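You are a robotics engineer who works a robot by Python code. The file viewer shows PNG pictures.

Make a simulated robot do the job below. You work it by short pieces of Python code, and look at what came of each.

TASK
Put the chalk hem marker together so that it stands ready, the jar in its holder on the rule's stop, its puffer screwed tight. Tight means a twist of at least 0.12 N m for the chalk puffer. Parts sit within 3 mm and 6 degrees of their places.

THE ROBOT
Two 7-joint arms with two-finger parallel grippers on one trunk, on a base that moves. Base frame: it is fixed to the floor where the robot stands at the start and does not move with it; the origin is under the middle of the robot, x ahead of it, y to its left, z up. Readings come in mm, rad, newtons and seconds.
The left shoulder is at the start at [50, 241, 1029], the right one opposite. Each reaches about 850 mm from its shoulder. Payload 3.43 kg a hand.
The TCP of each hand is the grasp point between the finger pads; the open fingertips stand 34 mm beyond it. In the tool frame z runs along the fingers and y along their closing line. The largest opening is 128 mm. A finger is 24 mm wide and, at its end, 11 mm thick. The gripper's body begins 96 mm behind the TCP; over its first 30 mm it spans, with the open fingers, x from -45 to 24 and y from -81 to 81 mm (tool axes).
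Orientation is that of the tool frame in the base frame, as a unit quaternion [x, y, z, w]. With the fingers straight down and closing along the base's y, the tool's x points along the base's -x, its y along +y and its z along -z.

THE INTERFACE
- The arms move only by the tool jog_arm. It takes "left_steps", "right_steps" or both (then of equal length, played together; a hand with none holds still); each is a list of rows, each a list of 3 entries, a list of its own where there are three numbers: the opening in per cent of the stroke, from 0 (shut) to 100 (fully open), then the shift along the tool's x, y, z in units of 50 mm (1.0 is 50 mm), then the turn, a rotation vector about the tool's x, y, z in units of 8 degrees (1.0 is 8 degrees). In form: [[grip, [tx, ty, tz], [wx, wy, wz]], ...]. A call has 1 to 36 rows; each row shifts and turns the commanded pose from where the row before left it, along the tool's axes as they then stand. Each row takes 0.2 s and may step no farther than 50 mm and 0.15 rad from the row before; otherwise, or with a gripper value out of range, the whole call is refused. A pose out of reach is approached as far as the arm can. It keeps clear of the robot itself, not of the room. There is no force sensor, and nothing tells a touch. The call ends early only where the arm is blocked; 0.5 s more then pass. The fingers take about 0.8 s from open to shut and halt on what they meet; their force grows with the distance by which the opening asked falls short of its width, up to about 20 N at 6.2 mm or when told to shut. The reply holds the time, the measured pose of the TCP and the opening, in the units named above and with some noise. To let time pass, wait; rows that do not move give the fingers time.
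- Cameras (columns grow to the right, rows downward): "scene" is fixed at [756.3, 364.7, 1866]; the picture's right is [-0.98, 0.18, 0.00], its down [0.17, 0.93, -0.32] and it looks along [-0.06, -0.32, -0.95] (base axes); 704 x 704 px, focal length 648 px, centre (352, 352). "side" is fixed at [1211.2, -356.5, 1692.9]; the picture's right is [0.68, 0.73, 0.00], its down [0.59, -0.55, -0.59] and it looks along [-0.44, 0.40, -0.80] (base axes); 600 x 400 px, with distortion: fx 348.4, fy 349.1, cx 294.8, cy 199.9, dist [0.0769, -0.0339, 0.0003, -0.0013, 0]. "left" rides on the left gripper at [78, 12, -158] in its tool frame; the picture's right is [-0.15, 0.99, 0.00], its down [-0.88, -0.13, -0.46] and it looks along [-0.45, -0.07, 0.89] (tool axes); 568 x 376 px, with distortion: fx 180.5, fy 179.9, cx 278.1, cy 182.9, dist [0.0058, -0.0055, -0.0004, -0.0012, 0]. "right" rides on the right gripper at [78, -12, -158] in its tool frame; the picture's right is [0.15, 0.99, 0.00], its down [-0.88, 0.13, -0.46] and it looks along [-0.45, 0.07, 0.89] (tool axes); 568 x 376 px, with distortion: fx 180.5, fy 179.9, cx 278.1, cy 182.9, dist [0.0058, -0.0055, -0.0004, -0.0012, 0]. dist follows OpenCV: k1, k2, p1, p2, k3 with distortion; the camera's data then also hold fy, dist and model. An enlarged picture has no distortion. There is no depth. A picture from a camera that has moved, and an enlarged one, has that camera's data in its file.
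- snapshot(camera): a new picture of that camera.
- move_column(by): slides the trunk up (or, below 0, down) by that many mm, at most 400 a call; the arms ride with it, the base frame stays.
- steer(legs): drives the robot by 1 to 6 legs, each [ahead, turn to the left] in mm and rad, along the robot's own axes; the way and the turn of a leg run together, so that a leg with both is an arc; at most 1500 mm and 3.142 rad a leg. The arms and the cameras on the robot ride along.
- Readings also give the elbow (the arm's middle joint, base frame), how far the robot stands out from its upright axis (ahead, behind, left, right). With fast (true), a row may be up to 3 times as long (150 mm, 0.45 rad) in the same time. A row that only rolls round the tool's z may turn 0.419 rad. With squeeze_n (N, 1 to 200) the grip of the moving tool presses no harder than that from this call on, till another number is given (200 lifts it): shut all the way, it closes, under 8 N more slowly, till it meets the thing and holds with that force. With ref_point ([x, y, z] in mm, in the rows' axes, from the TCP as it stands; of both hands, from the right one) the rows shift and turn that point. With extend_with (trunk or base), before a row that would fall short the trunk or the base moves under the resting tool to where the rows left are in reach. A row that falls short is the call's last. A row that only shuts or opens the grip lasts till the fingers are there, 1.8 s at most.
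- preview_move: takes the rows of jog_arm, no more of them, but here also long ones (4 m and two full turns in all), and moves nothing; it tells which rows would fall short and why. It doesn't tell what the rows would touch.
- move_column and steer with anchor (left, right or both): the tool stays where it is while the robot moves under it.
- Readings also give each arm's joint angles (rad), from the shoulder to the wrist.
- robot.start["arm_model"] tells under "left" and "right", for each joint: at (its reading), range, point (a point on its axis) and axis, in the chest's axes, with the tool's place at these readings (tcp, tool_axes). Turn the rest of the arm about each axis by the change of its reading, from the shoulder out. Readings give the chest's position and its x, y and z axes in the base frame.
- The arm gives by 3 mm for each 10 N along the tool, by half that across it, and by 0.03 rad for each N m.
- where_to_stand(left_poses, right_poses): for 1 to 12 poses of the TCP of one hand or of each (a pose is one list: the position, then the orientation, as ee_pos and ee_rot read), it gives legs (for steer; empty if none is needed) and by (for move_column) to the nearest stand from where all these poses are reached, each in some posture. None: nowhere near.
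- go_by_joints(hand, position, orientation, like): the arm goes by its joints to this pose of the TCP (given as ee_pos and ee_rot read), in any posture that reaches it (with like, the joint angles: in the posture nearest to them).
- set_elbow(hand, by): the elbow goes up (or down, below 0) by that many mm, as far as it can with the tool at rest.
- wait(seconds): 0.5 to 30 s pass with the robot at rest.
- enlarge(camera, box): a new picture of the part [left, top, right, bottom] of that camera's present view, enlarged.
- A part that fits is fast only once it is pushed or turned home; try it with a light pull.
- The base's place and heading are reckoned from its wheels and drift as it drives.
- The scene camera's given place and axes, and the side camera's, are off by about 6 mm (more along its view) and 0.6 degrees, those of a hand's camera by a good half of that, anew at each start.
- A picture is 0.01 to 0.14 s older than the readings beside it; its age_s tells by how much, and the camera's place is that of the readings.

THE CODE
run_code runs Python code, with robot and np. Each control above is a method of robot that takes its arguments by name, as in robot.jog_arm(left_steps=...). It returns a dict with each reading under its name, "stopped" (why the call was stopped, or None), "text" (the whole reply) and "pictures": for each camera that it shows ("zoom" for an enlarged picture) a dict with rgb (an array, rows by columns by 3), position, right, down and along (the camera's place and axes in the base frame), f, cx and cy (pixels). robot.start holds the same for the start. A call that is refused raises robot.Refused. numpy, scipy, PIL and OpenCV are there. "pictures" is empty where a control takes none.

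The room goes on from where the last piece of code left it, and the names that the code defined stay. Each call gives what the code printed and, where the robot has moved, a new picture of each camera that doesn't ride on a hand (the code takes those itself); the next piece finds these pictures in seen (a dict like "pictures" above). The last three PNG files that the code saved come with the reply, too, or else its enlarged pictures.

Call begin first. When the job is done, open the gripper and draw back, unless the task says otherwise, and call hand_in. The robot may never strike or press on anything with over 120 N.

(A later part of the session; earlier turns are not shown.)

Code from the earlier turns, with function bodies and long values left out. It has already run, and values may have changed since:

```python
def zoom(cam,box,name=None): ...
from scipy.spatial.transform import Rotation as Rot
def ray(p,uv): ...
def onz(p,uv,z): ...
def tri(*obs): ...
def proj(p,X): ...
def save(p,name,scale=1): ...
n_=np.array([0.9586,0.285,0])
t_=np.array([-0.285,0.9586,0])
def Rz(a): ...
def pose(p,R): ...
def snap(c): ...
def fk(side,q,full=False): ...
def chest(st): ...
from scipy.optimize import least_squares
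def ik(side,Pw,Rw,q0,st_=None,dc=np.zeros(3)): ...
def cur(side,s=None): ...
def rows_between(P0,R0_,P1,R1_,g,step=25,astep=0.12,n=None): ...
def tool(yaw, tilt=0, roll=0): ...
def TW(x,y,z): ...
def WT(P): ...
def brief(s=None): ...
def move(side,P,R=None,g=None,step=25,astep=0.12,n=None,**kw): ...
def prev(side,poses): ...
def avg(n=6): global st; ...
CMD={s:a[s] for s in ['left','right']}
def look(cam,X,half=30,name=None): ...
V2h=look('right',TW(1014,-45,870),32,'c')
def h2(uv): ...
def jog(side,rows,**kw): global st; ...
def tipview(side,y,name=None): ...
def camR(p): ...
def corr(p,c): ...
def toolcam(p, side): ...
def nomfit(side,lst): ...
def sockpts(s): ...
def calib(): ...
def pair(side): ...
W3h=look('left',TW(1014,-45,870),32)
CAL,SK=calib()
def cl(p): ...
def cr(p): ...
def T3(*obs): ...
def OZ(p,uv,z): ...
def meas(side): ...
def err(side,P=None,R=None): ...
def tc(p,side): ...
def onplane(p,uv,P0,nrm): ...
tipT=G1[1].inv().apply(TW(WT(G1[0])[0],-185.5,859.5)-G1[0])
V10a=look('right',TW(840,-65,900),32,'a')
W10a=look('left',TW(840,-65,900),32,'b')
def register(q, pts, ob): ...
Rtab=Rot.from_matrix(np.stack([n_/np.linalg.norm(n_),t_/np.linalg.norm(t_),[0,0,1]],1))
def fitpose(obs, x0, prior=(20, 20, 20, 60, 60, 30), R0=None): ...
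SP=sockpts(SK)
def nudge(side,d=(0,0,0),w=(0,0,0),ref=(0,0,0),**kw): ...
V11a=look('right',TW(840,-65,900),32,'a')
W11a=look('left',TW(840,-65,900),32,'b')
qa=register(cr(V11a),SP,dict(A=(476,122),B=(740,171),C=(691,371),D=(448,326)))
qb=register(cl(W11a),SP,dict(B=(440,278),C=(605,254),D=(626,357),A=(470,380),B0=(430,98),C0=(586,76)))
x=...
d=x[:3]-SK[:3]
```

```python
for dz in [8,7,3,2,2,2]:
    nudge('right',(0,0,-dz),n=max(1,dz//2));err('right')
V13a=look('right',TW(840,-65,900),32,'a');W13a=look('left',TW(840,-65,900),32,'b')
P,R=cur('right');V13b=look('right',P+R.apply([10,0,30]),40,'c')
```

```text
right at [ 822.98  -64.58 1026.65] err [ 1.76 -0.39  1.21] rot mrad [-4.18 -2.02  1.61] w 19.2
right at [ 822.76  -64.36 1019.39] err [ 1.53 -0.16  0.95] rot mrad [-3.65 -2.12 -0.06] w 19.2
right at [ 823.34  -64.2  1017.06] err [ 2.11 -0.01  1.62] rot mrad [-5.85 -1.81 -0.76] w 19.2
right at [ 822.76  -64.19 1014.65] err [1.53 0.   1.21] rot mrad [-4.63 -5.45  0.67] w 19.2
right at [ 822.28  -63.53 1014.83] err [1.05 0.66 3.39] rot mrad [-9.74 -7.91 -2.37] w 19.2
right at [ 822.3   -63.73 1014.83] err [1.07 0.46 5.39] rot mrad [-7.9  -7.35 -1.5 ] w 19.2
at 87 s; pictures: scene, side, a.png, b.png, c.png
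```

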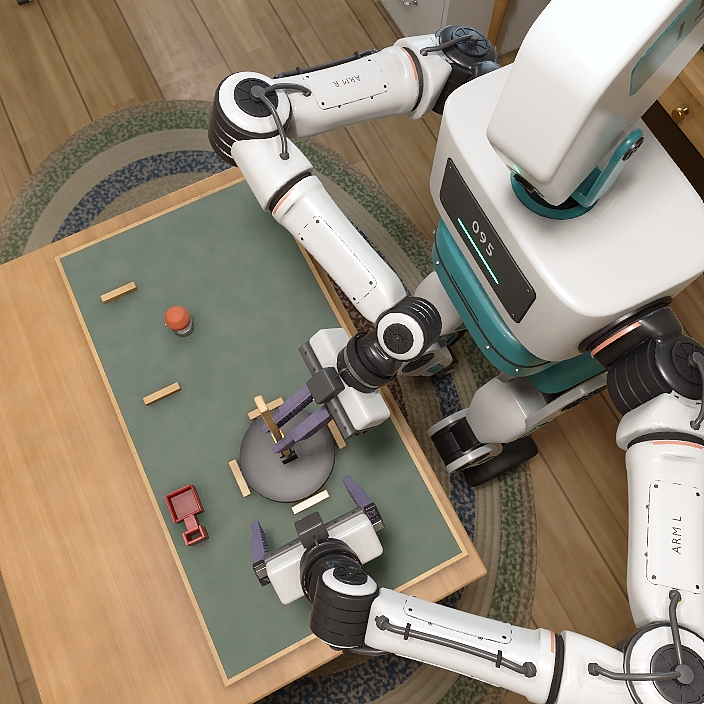

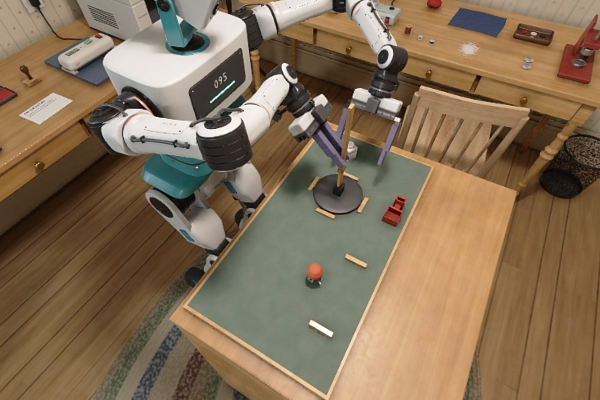

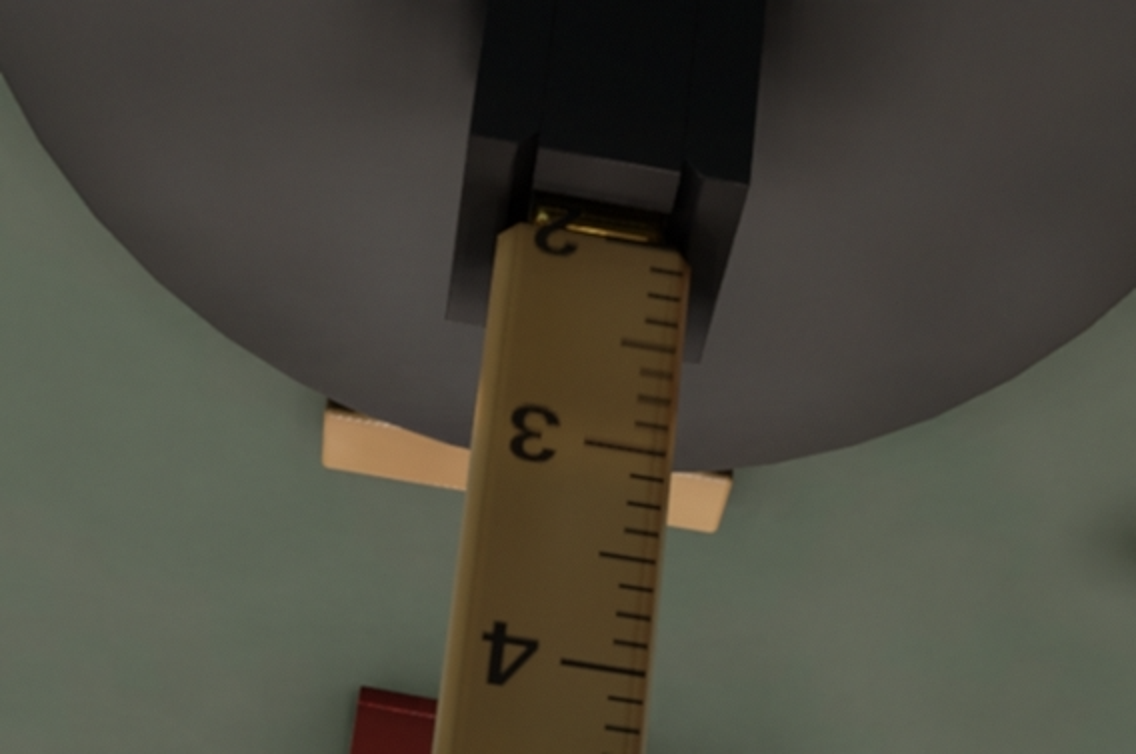

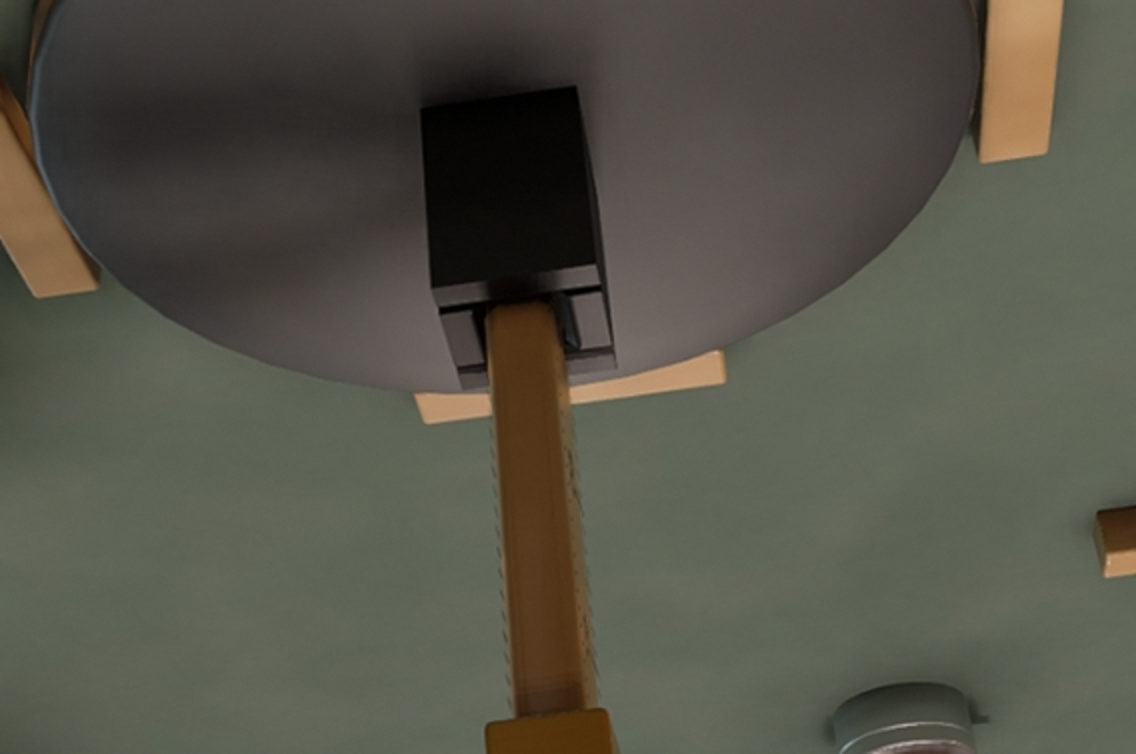

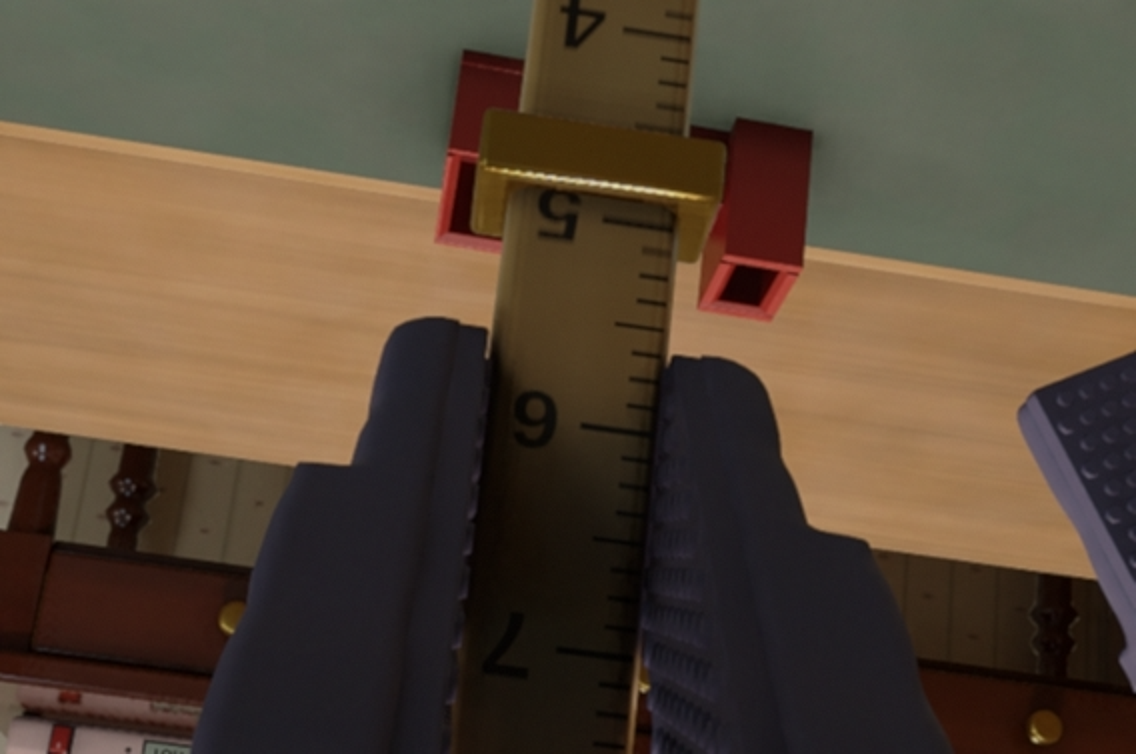

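```python
nudge('right',(0,0,-1.5),n=1);err('right')
nudge('right',(0,0,5.5),n=3);err('right')
for dz in [1,1,1]:
    nudge('right',(0,0,dz),n=1);err('right')
W14a=look('left',TW(840,-65,900),32,'b');V14a=look('right',TW(840,-65,900),32,'a')
```

```text
DEVIATION [ 1.1  -0.11  6.46] [ 0.01 -0.01 -0.  ]
right at [ 822.33  -63.99 1014.25] err [1.1  0.2  6.31] rot mrad [ -6.21 -12.72  -1.43] w 19.2
right at [ 823.02  -63.93 1014.58] err [1.79 0.26 1.13] rot mrad [-6.7  -6.65 -0.81] w 19.2
right at [ 823.19  -64.45 1014.56] err [ 1.96 -0.26  0.12] rot mrad [-4.48 -2.95  2.26] w 19.2
right at [ 823.03  -64.12 1015.14] err [ 1.8   0.07 -0.3 ] rot mrad [-4.44 -2.81  2.08] w 19.2
right at [ 824.03  -63.67 1017.88] err [2.8  0.52 1.44] rot mrad [-3.39 -0.7  -0.47] w 19.2
at 90 s; pictures: scene, side, b.png, a.png
```

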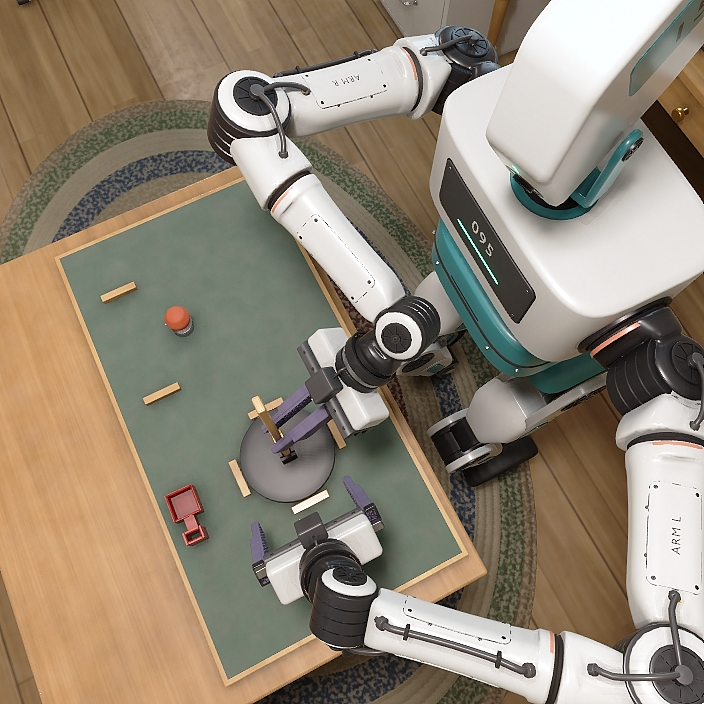

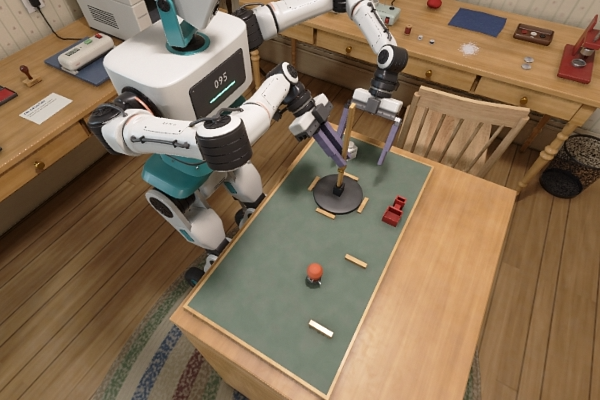

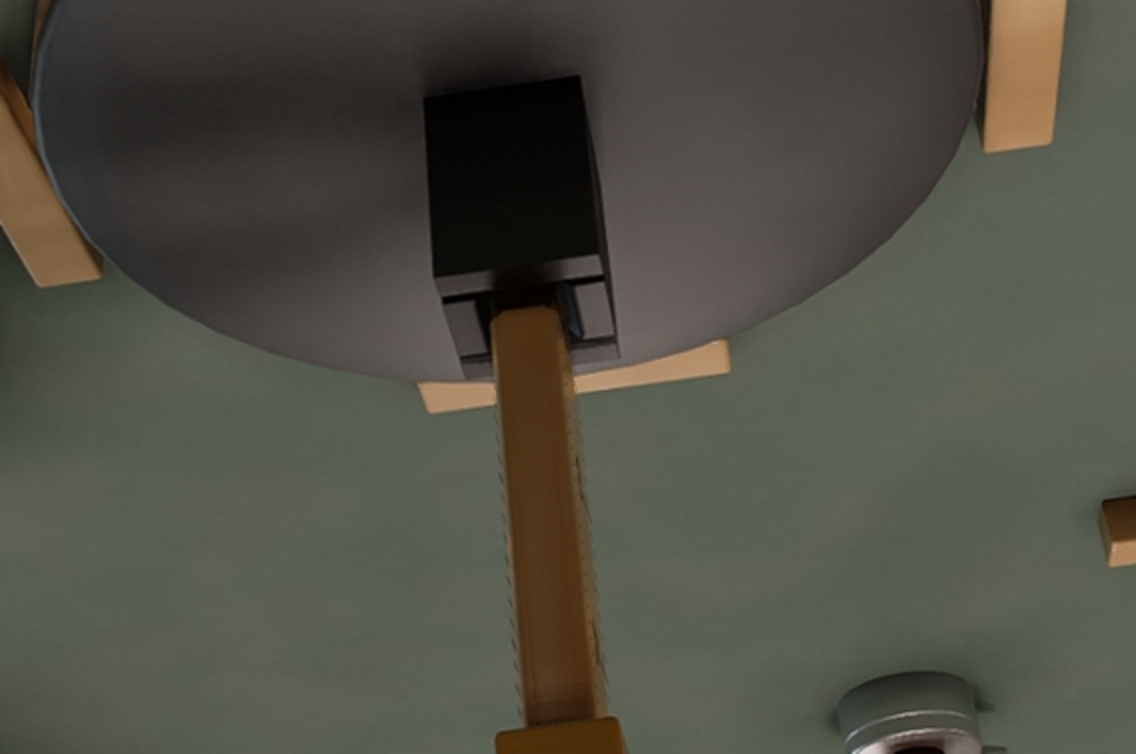

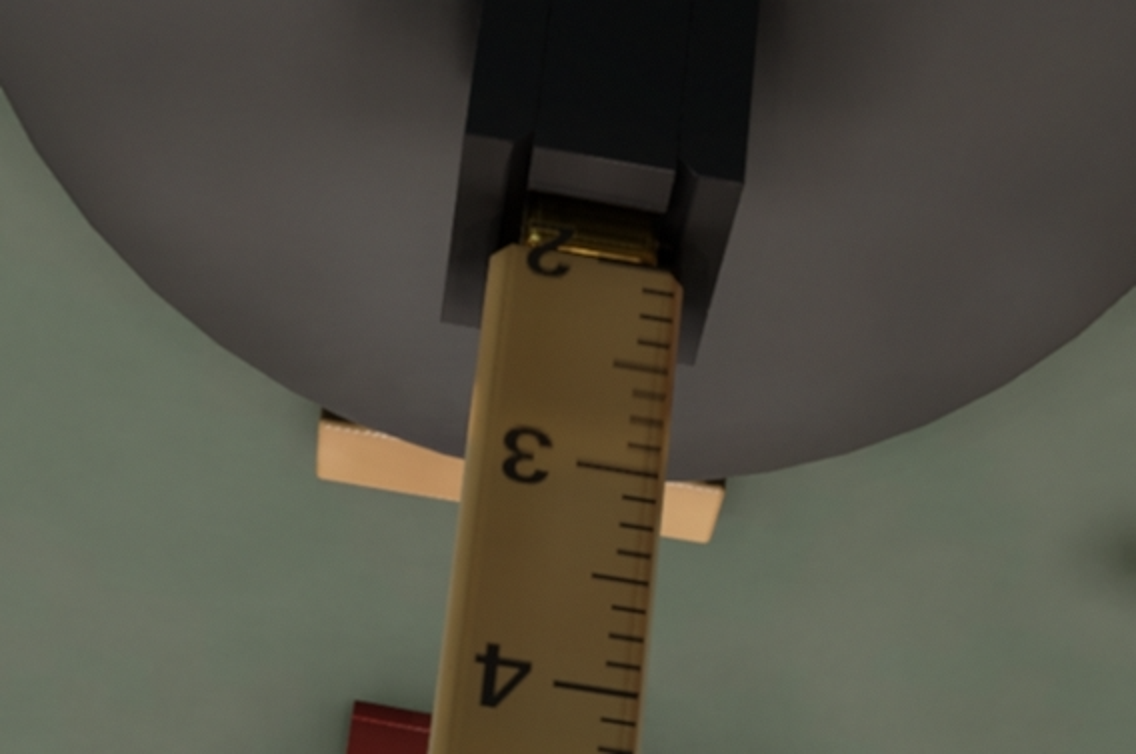

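```python
for dz in [2,2,2,2]:
    nudge('right',(0,0,-dz),n=1);err('right')
nudge('right',(0,0,3.5),n=2);err('right')
V15a=look('right',TW(840,-65,900),32)
move('right',CMD['right'][0],g=40);err('right')
P,R=CMD['right'];move('right',P+R.apply([0,0,-70]),R,step=12);err('right')
W15a=look('left',TW(840,-65,900),32,'b');V15a=look('right',TW(840,-65,900),32,'a')
```

```text
right at [ 824.05  -64.21 1015.06] err [ 2.82 -0.02  0.62] rot mrad [-3.13  0.81 -0.81] w 19.2
right at [ 823.8   -63.97 1014.27] err [2.57 0.22 1.83] rot mrad [-2.47 -3.64 -0.91] w 19.2
right at [ 823.88  -63.7  1014.26] err [2.66 0.49 3.82] rot mrad [-5.62 -3.09 -0.86] w 19.2
right at [ 822.66  -63.68 1014.25] err [1.43 0.51 5.81] rot mrad [-5.41 -6.6  -1.27] w 19.2
right at [ 822.71  -63.79 1014.3 ] err [1.48 0.4  2.36] rot mrad [-5.11 -6.54 -0.97] w 19.2
right at [ 822.48  -64.1  1012.26] err [1.26 0.09 0.32] rot mrad [-1.92  0.3  -0.01] w 51.2
right at [ 773.16  -65.65 1062.26] err [ 1.42 -0.51  0.82] rot mrad [-1.48 -0.24  0.8 ] w 51.2
at 95 s; pictures: scene, side, b.png, a.png
```

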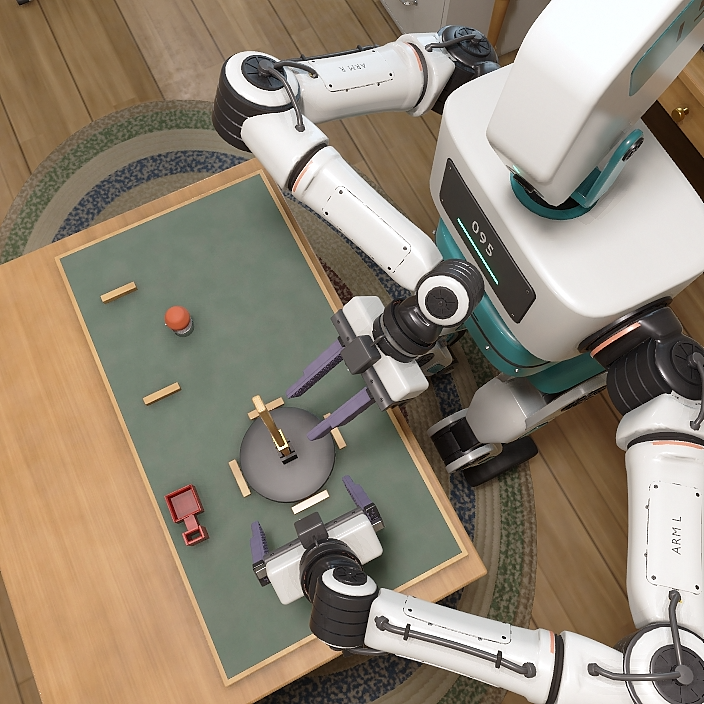

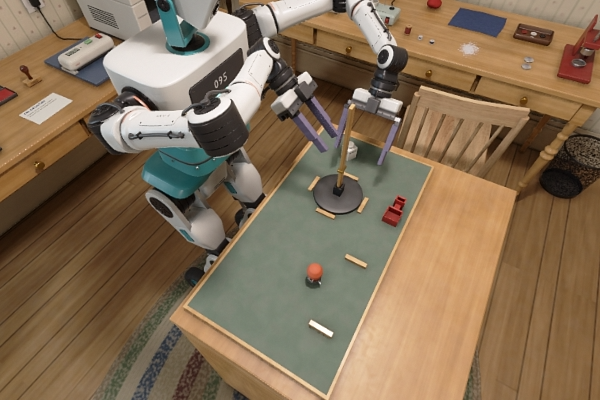

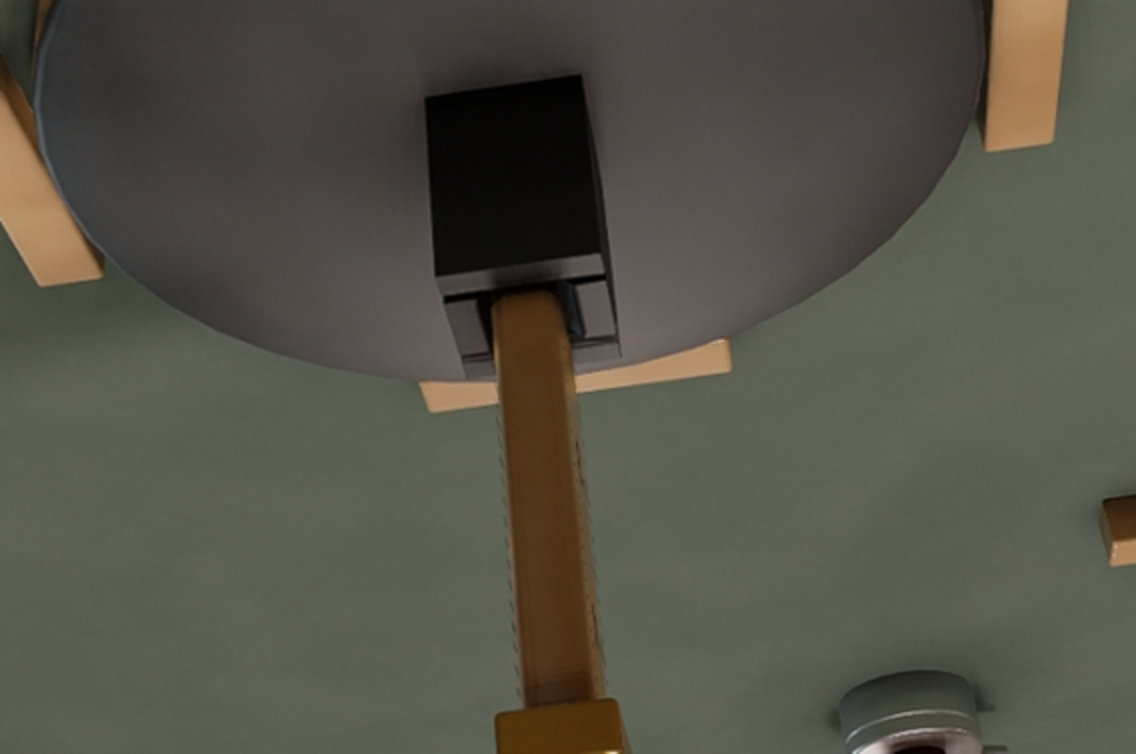

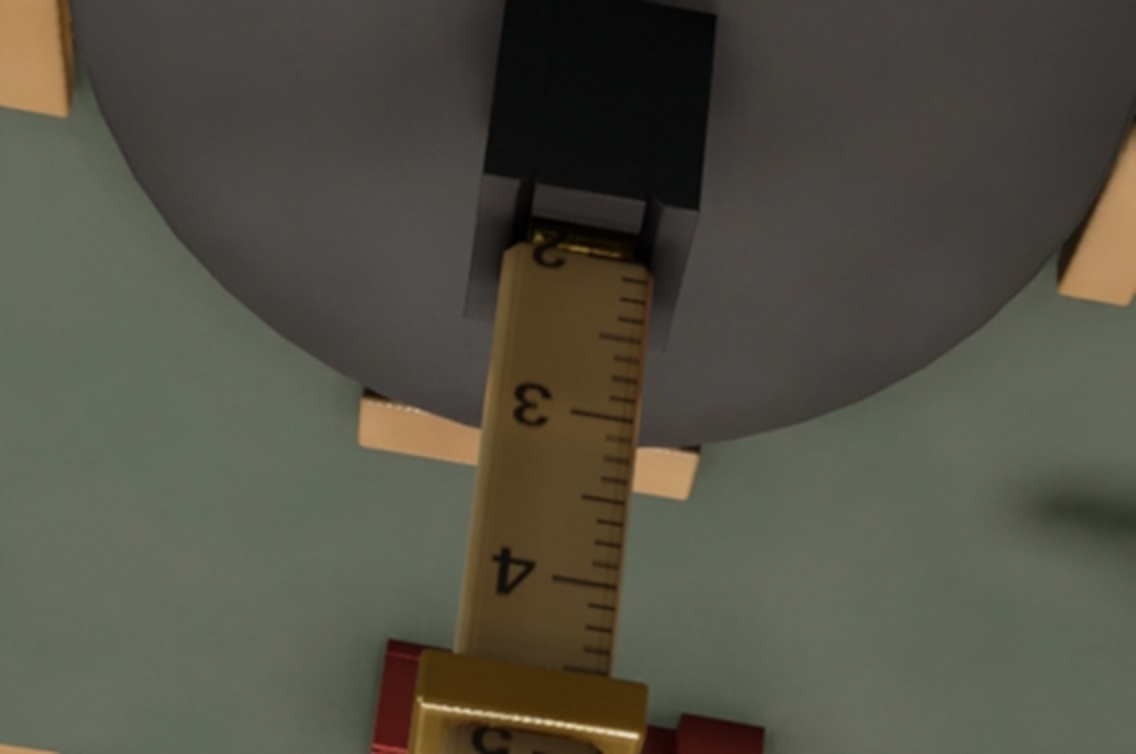

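```python
move('right',TW(760,-200,1070),tool(0,35))
move('right',TW(850,-340,1050),tool(-45,0))
move('left',TW(850,110,1010),tool(-90,30));brief()
st=robot.steer(legs=[[0,float(np.radians(12))]]);print(st['text'])
CMD={s:meas(s) for s in ['left','right']}
```

```text
left [ 849.56  109.77 1010.2 ] w 128.1 q [1.983, 1.051, -1.93, 1.628, 2.225, -1.299, -1.087]
right [ 852.89 -340.17 1049.8 ] w 51.2 q [1.801, 0.688, -1.468, 1.576, -1.388, 1.817, -1.445]
clock: 101.0
left_ee_pos: [696.7, 420.8, 1012.2]
left_ee_rot: [0.494, 0.831, -0.13, 0.222]
left_gripper_width: 128.1
left_joint angles: [1.983, 1.051, -1.929, 1.628, 2.225, -1.3, -1.086]
left_elbow: [339.1, 522.3, 1214.2]
right_ee_pos: [915.9, 27.7, 1050.1]
right_ee_rot: [0.143, 0.99, -0.001, -0.001]
right_gripper_width: 51.2
right_joint angles: [1.799, 0.689, -1.47, 1.578, -1.388, 1.817, -1.445]
right_elbow: [850.7, -255.4, 1212.5]
trunk travel left (down, up): [-323.0, 78.0]
robot x, y, heading: [392.0, -20.1, 0.491]
stands out: [559.0, 280.0, 567.0, 489.0]
chest position: [390.2, -20.0, 1151.4]
chest axes: [[0.8829, 0.4696, 0.0], [-0.4696, 0.8829, 0.0005], [0.0003, -0.0005, 1.0]]
at 101 s; pictures: scene, side
```

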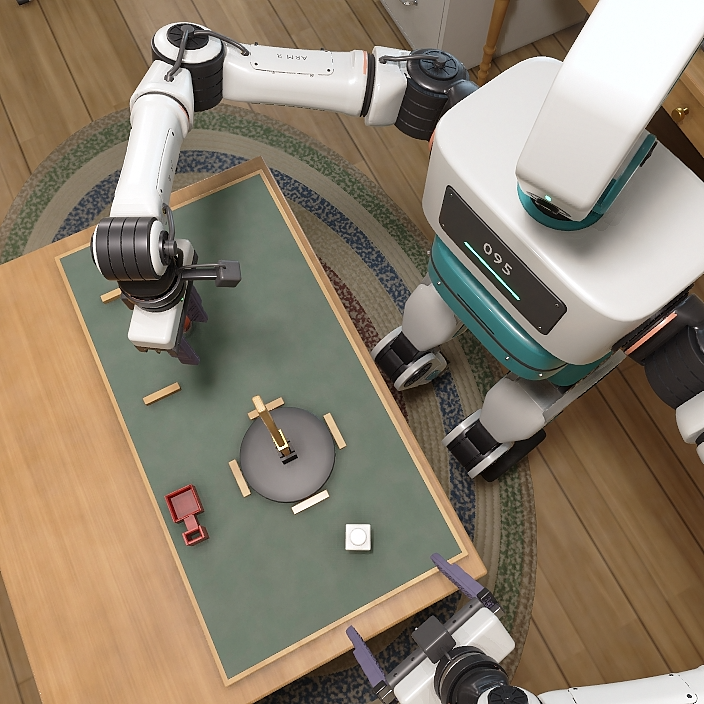

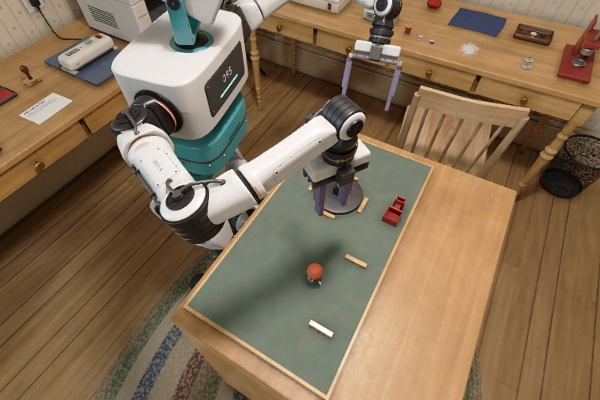

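```python
Rh=tool(-91.3,-55);Ph=TW(1012.6,-82,873)
Rh2=tool(-180,-55)
prev('right',[(TW(990,-200,1000),Rh),(Ph+[0,0,50],Rh),(Ph,Rh)])
move('right',TW(980,-260,1020),tool(-91.3,-20),g=60)
move('right',TW(1000,-160,960),Rh)
move('right',Ph+[0,0,45],Rh);err('right');brief()
V16=snap('right');save(V16,'a',2);V16h=look('right',TW(1014,-45,860),36,'b');V16s=look('right',TW(840,-65,880),32,'c')
```

```text
10 every row is in reach
right at [1013.05  -81.71  919.05] err [0.31 0.3  1.05] rot mrad [-1.97  1.14 -0.72] w 77.2
left [ 786.97  205.58 1009.5 ] w 128.1 q [1.974, 1.051, -1.915, 1.627, 2.22, -1.307, -1.082]
right [1012.67  -81.04  919.5 ] w 77.2 q [1.244, 0.51, -1.237, 0.984, -1.044, 1.037, -1.171]
at 106 s; pictures: scene, side, a.png, b.png, c.png
```

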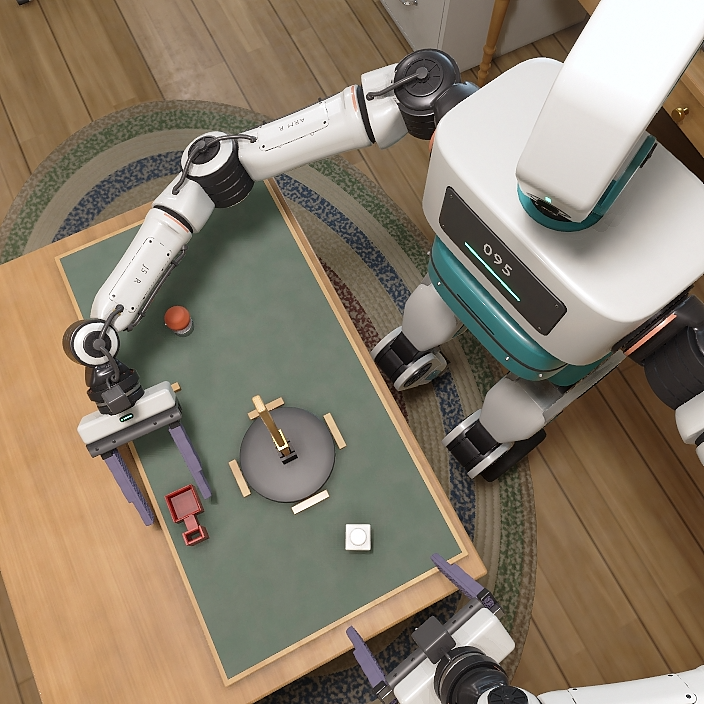

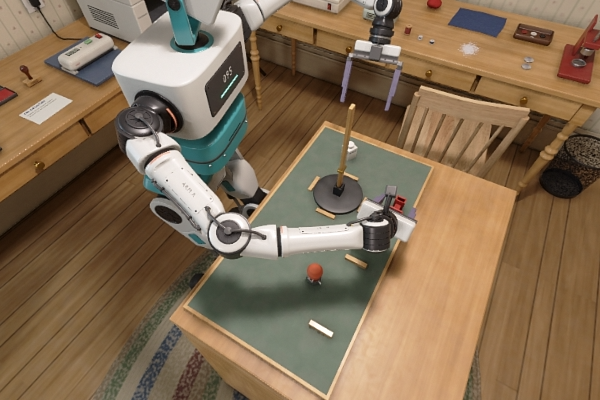

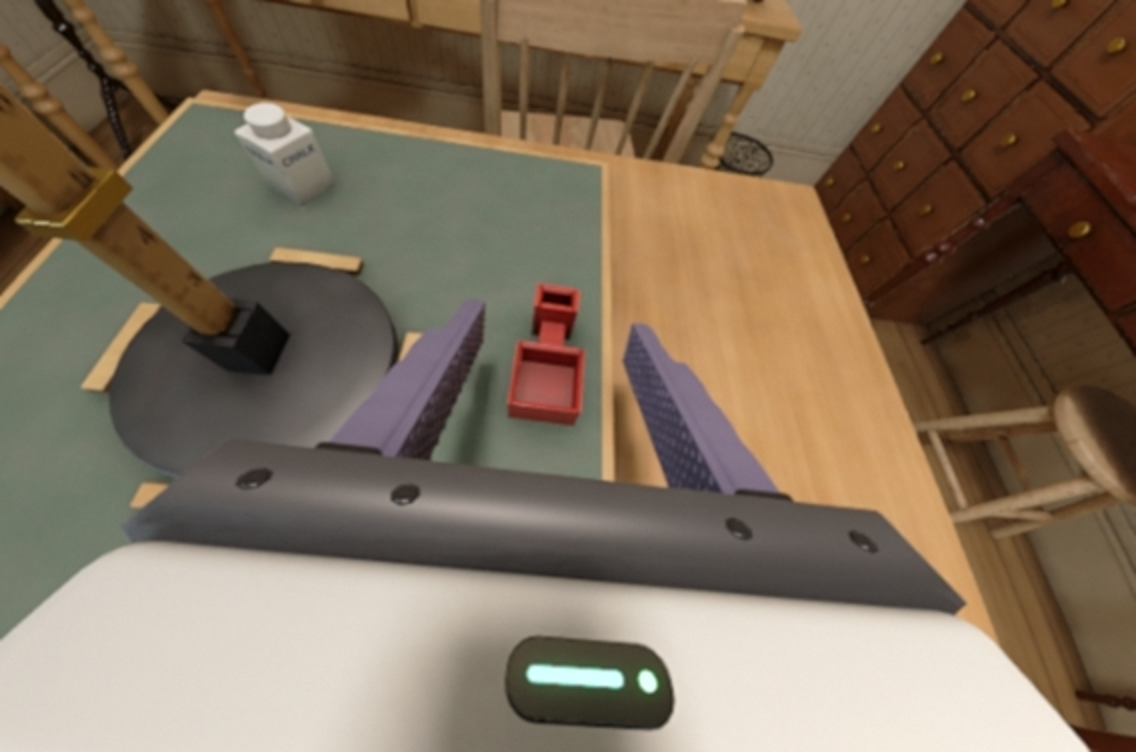

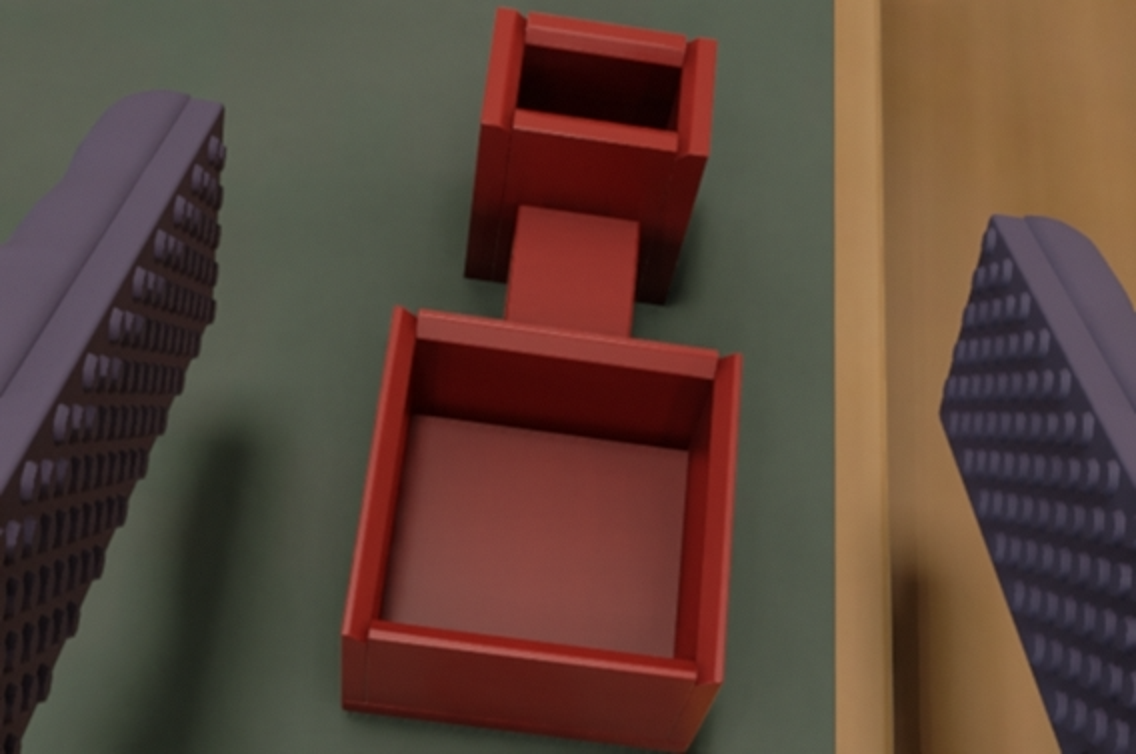

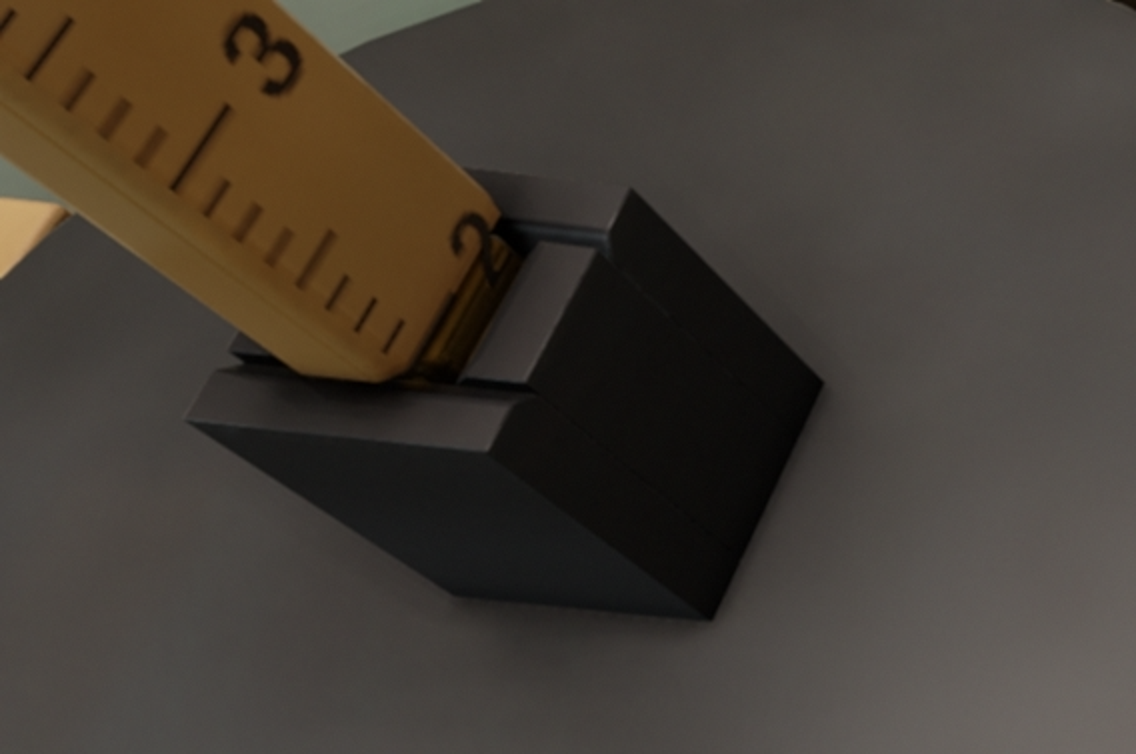

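```python
def holdpts(d):
    sx,sy,sh,cw,cy,ch=d;o={}
    for i,a in [(-1,'L'),(1,'R')]:
        for j,b in [(-1,'n'),(1,'f')]:
            o['s'+a+b]=np.array([i*sx,j*sy,sh]);o['s'+a+b+'0']=np.array([i*sx,j*sy,0])
            o['c'+a+b]=np.array([i*cw,cy+j*cw,ch]);o['c'+a+b+'0']=np.array([i*cw,cy+j*cw,0])
    return o
HO=[(cr(V2h),0,dict(cLn0=(287,72),cLf0=(601,119),cLn=(261,182),cLf=(606,229),cRn=(226,446),cRf=(546,490),sLn0=(747,187),sLf0=(875,206),sLn=(767,352),sLf=(912,371),sRn=(721,524),sRf=(860,543))),
(cl(W3h),0,dict(cLn0=(369,146),cLf0=(606,216),cLn=(335,191),cLf=(588,267),cRn=(288,415),cRf=(529,483),sLn0=(711,289),sLf0=(807,316),sLn=(694,363),sLf=(801,394),sRn=(654,508),sRf=(754,537))),
(cr(V16h),1,dict(sLf=(498,8),sRf=(718,41),sLn=(481,122),sRn=(709,157),sLn0=(465,276),sRn0=(666,304),cLf=(395,306),cRf=(744,355),cLn=(342,635),cRn=(723,682),cLn0=(342,709),cRn0=(685,753)))]
def f(x):
    pts=holdpts(x[:6]);res=[]
    for k,(q,g,ob) in enumerate(HO):
        ps=x[6+4*g:10+4*g];R=Rtab*Rot.from_rotvec([0,0,ps[3]/1000]);P=TW(*ps[:3]);qq=corr(q,x[14+6*k:20+6*k])
        for n,uv in ob.items(): res+=list((proj(qq,P+R.apply(pts[n]))[0]-h2(uv))/0.7)
        res+=list(x[14+6*k:17+6*k]/0.6)+list(x[17+6*k:20+6*k]/2)
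    res+=[(x[8]-x[12])/0.5]
    return np.array(res)
s=least_squares(f,np.r_[14.3,9.2,36.3,21.4,-52,26.3,1014,-13,840,-23,1014,-13,840,-23,np.zeros(18)])
print(s.x[:6],s.x[6:10],s.x[10:14],2*s.cost,len(s.fun));HD=s.x[:6];HP=holdpts(HD);Hpose=s.x[10:14]
SL={k:Rtab.inv().apply(v-TW(*SK[:3])) for k,v in sockpts(np.r_[SK[:3],0,SK[4:]]).items()}
def ptobs(q,pts,ob): return [(q,pts[n],None,[uv]) for n,uv in ob.items()]
x=fitpose(ptobs(cr(V16s),SL,dict(A=(185,421),D=(490,453),C=(632,188),C0=(825,383),D0=(713,620),A0=(455,595))),np.r_[SK[:3],0,0,0],prior=(10,10,0.7,2,2,30))
```

```text
[ 14.01   9.02  35.21  21.22 -51.65  25.27] [1012.82  -13.49  843.86  -26.21] [1014.58  -14.48  843.92  -27.85] 24.632732588754408 91
pose [840.42 -64.8  888.96   0.87   1.73   6.6 ] sd [0.35 0.21 0.41 1.74 1.7  3.87] 
res [ 0.37 -0.47 -0.87 -0.9  -0.27  0.18 -0.17  0.25  0.31  0.6   0.71  0.56]
at 106 s; pictures: none, as the robot has not moved
```

```python
print(OZ(cr(V16h),(835,400),843),OZ(cr(V16h),(884,400),843))
Rh=tool(-90-1.55,-55);Ph=TW(1012.9,-82.5,875.5)
move('right',Ph+[0,0,20],Rh,g=42);err('right')
move('right',Ph,Rh,step=6);err('right')
V17h=look('right',TW(1014,-45,860),44,'b')
Z=look('side',TW(1014,-60,860),33,'a')
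```

```text
[1052.86  -35.04  843.  ] [1059.75  -34.16  843.  ]
right at [1011.36  -82.44  895.81] err [-1.68  0.07  0.31] rot mrad [-0.75 -0.17  4.23] w 54.2
right at [1011.65  -82.63  876.75] err [-1.39 -0.12  1.25] rot mrad [-1.53 -0.56  4.28] w 54.2
at 108 s; pictures: scene, side, b.png, a.png
```

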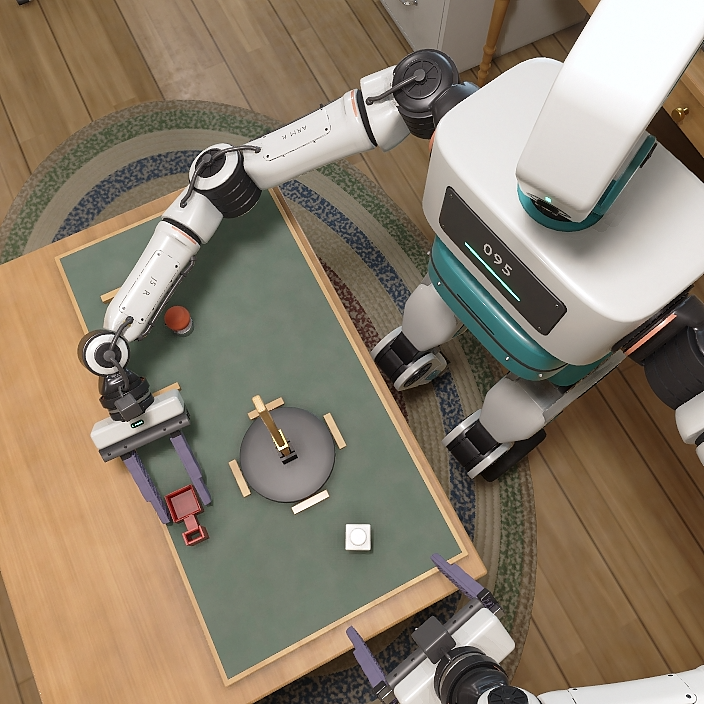

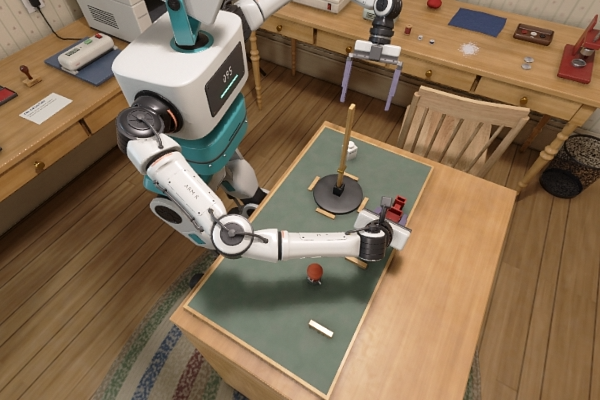

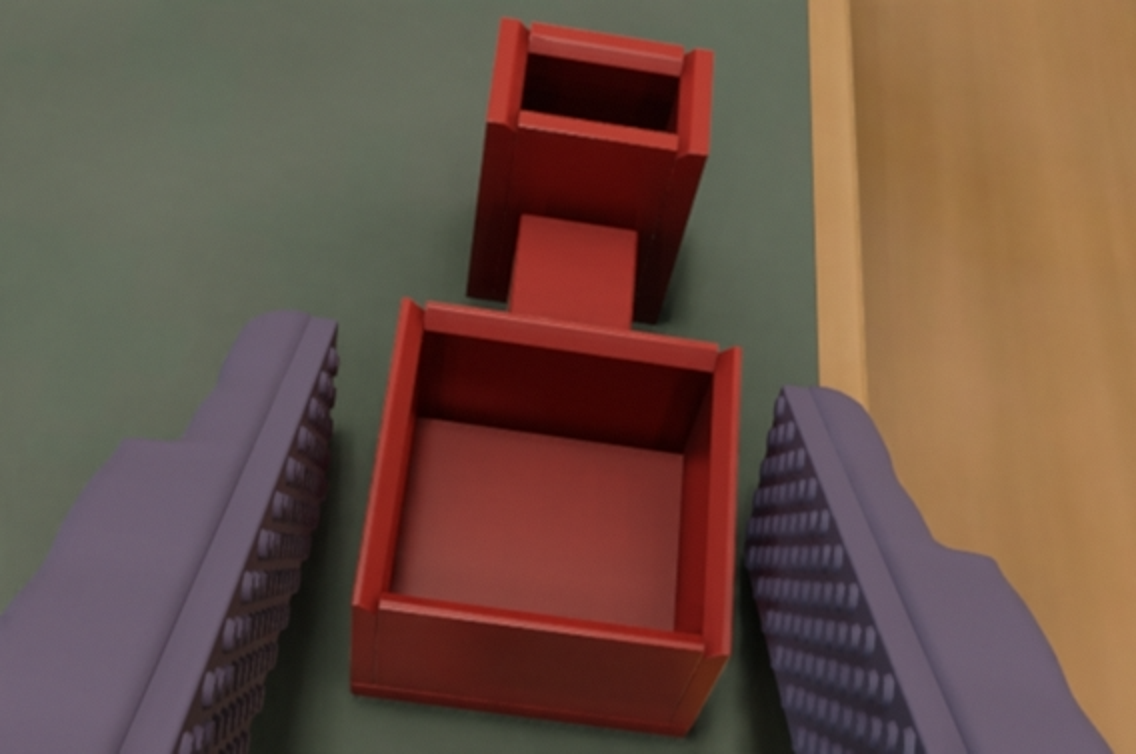

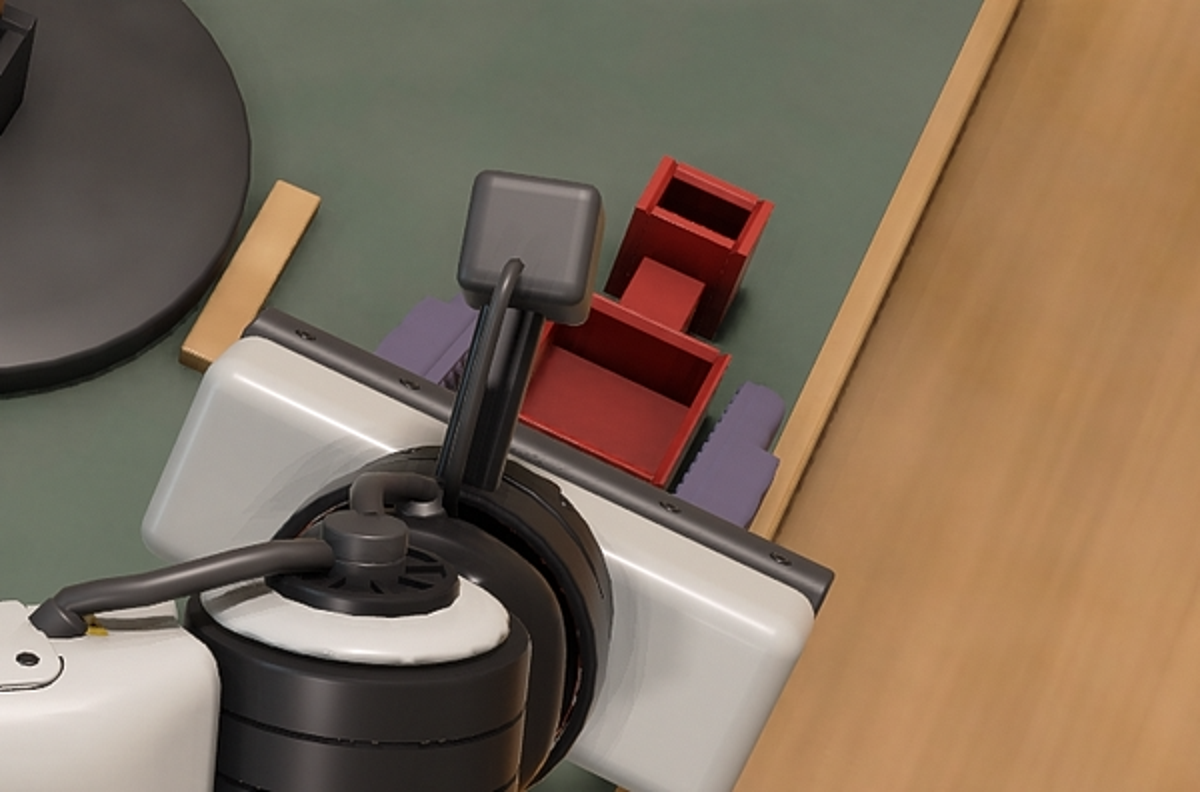

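```python
nudge('right',(1.0,0,-1.5),n=1)
move('right',CMD['right'][0],g=0);G2=err('right')
V18h=look('right',TW(1014,-45,860),44,'a')
nudge('right',(0,0,40),step=8);err('right')
P,R=cur('right');V19h=look('right',P+TW(0,38,-16),44,'b')
```

```text
right at [1012.34  -82.59  874.51] err [-1.7  -0.08  0.51] rot mrad [-0.56 -0.42 -3.04] w 42.0
right at [1013.15  -81.35  914.14] err [-0.89  1.16  0.14] rot mrad [-0.27 -0.88 -3.81] w 42.0
at 111 s; pictures: scene, side, a.png, b.png
```

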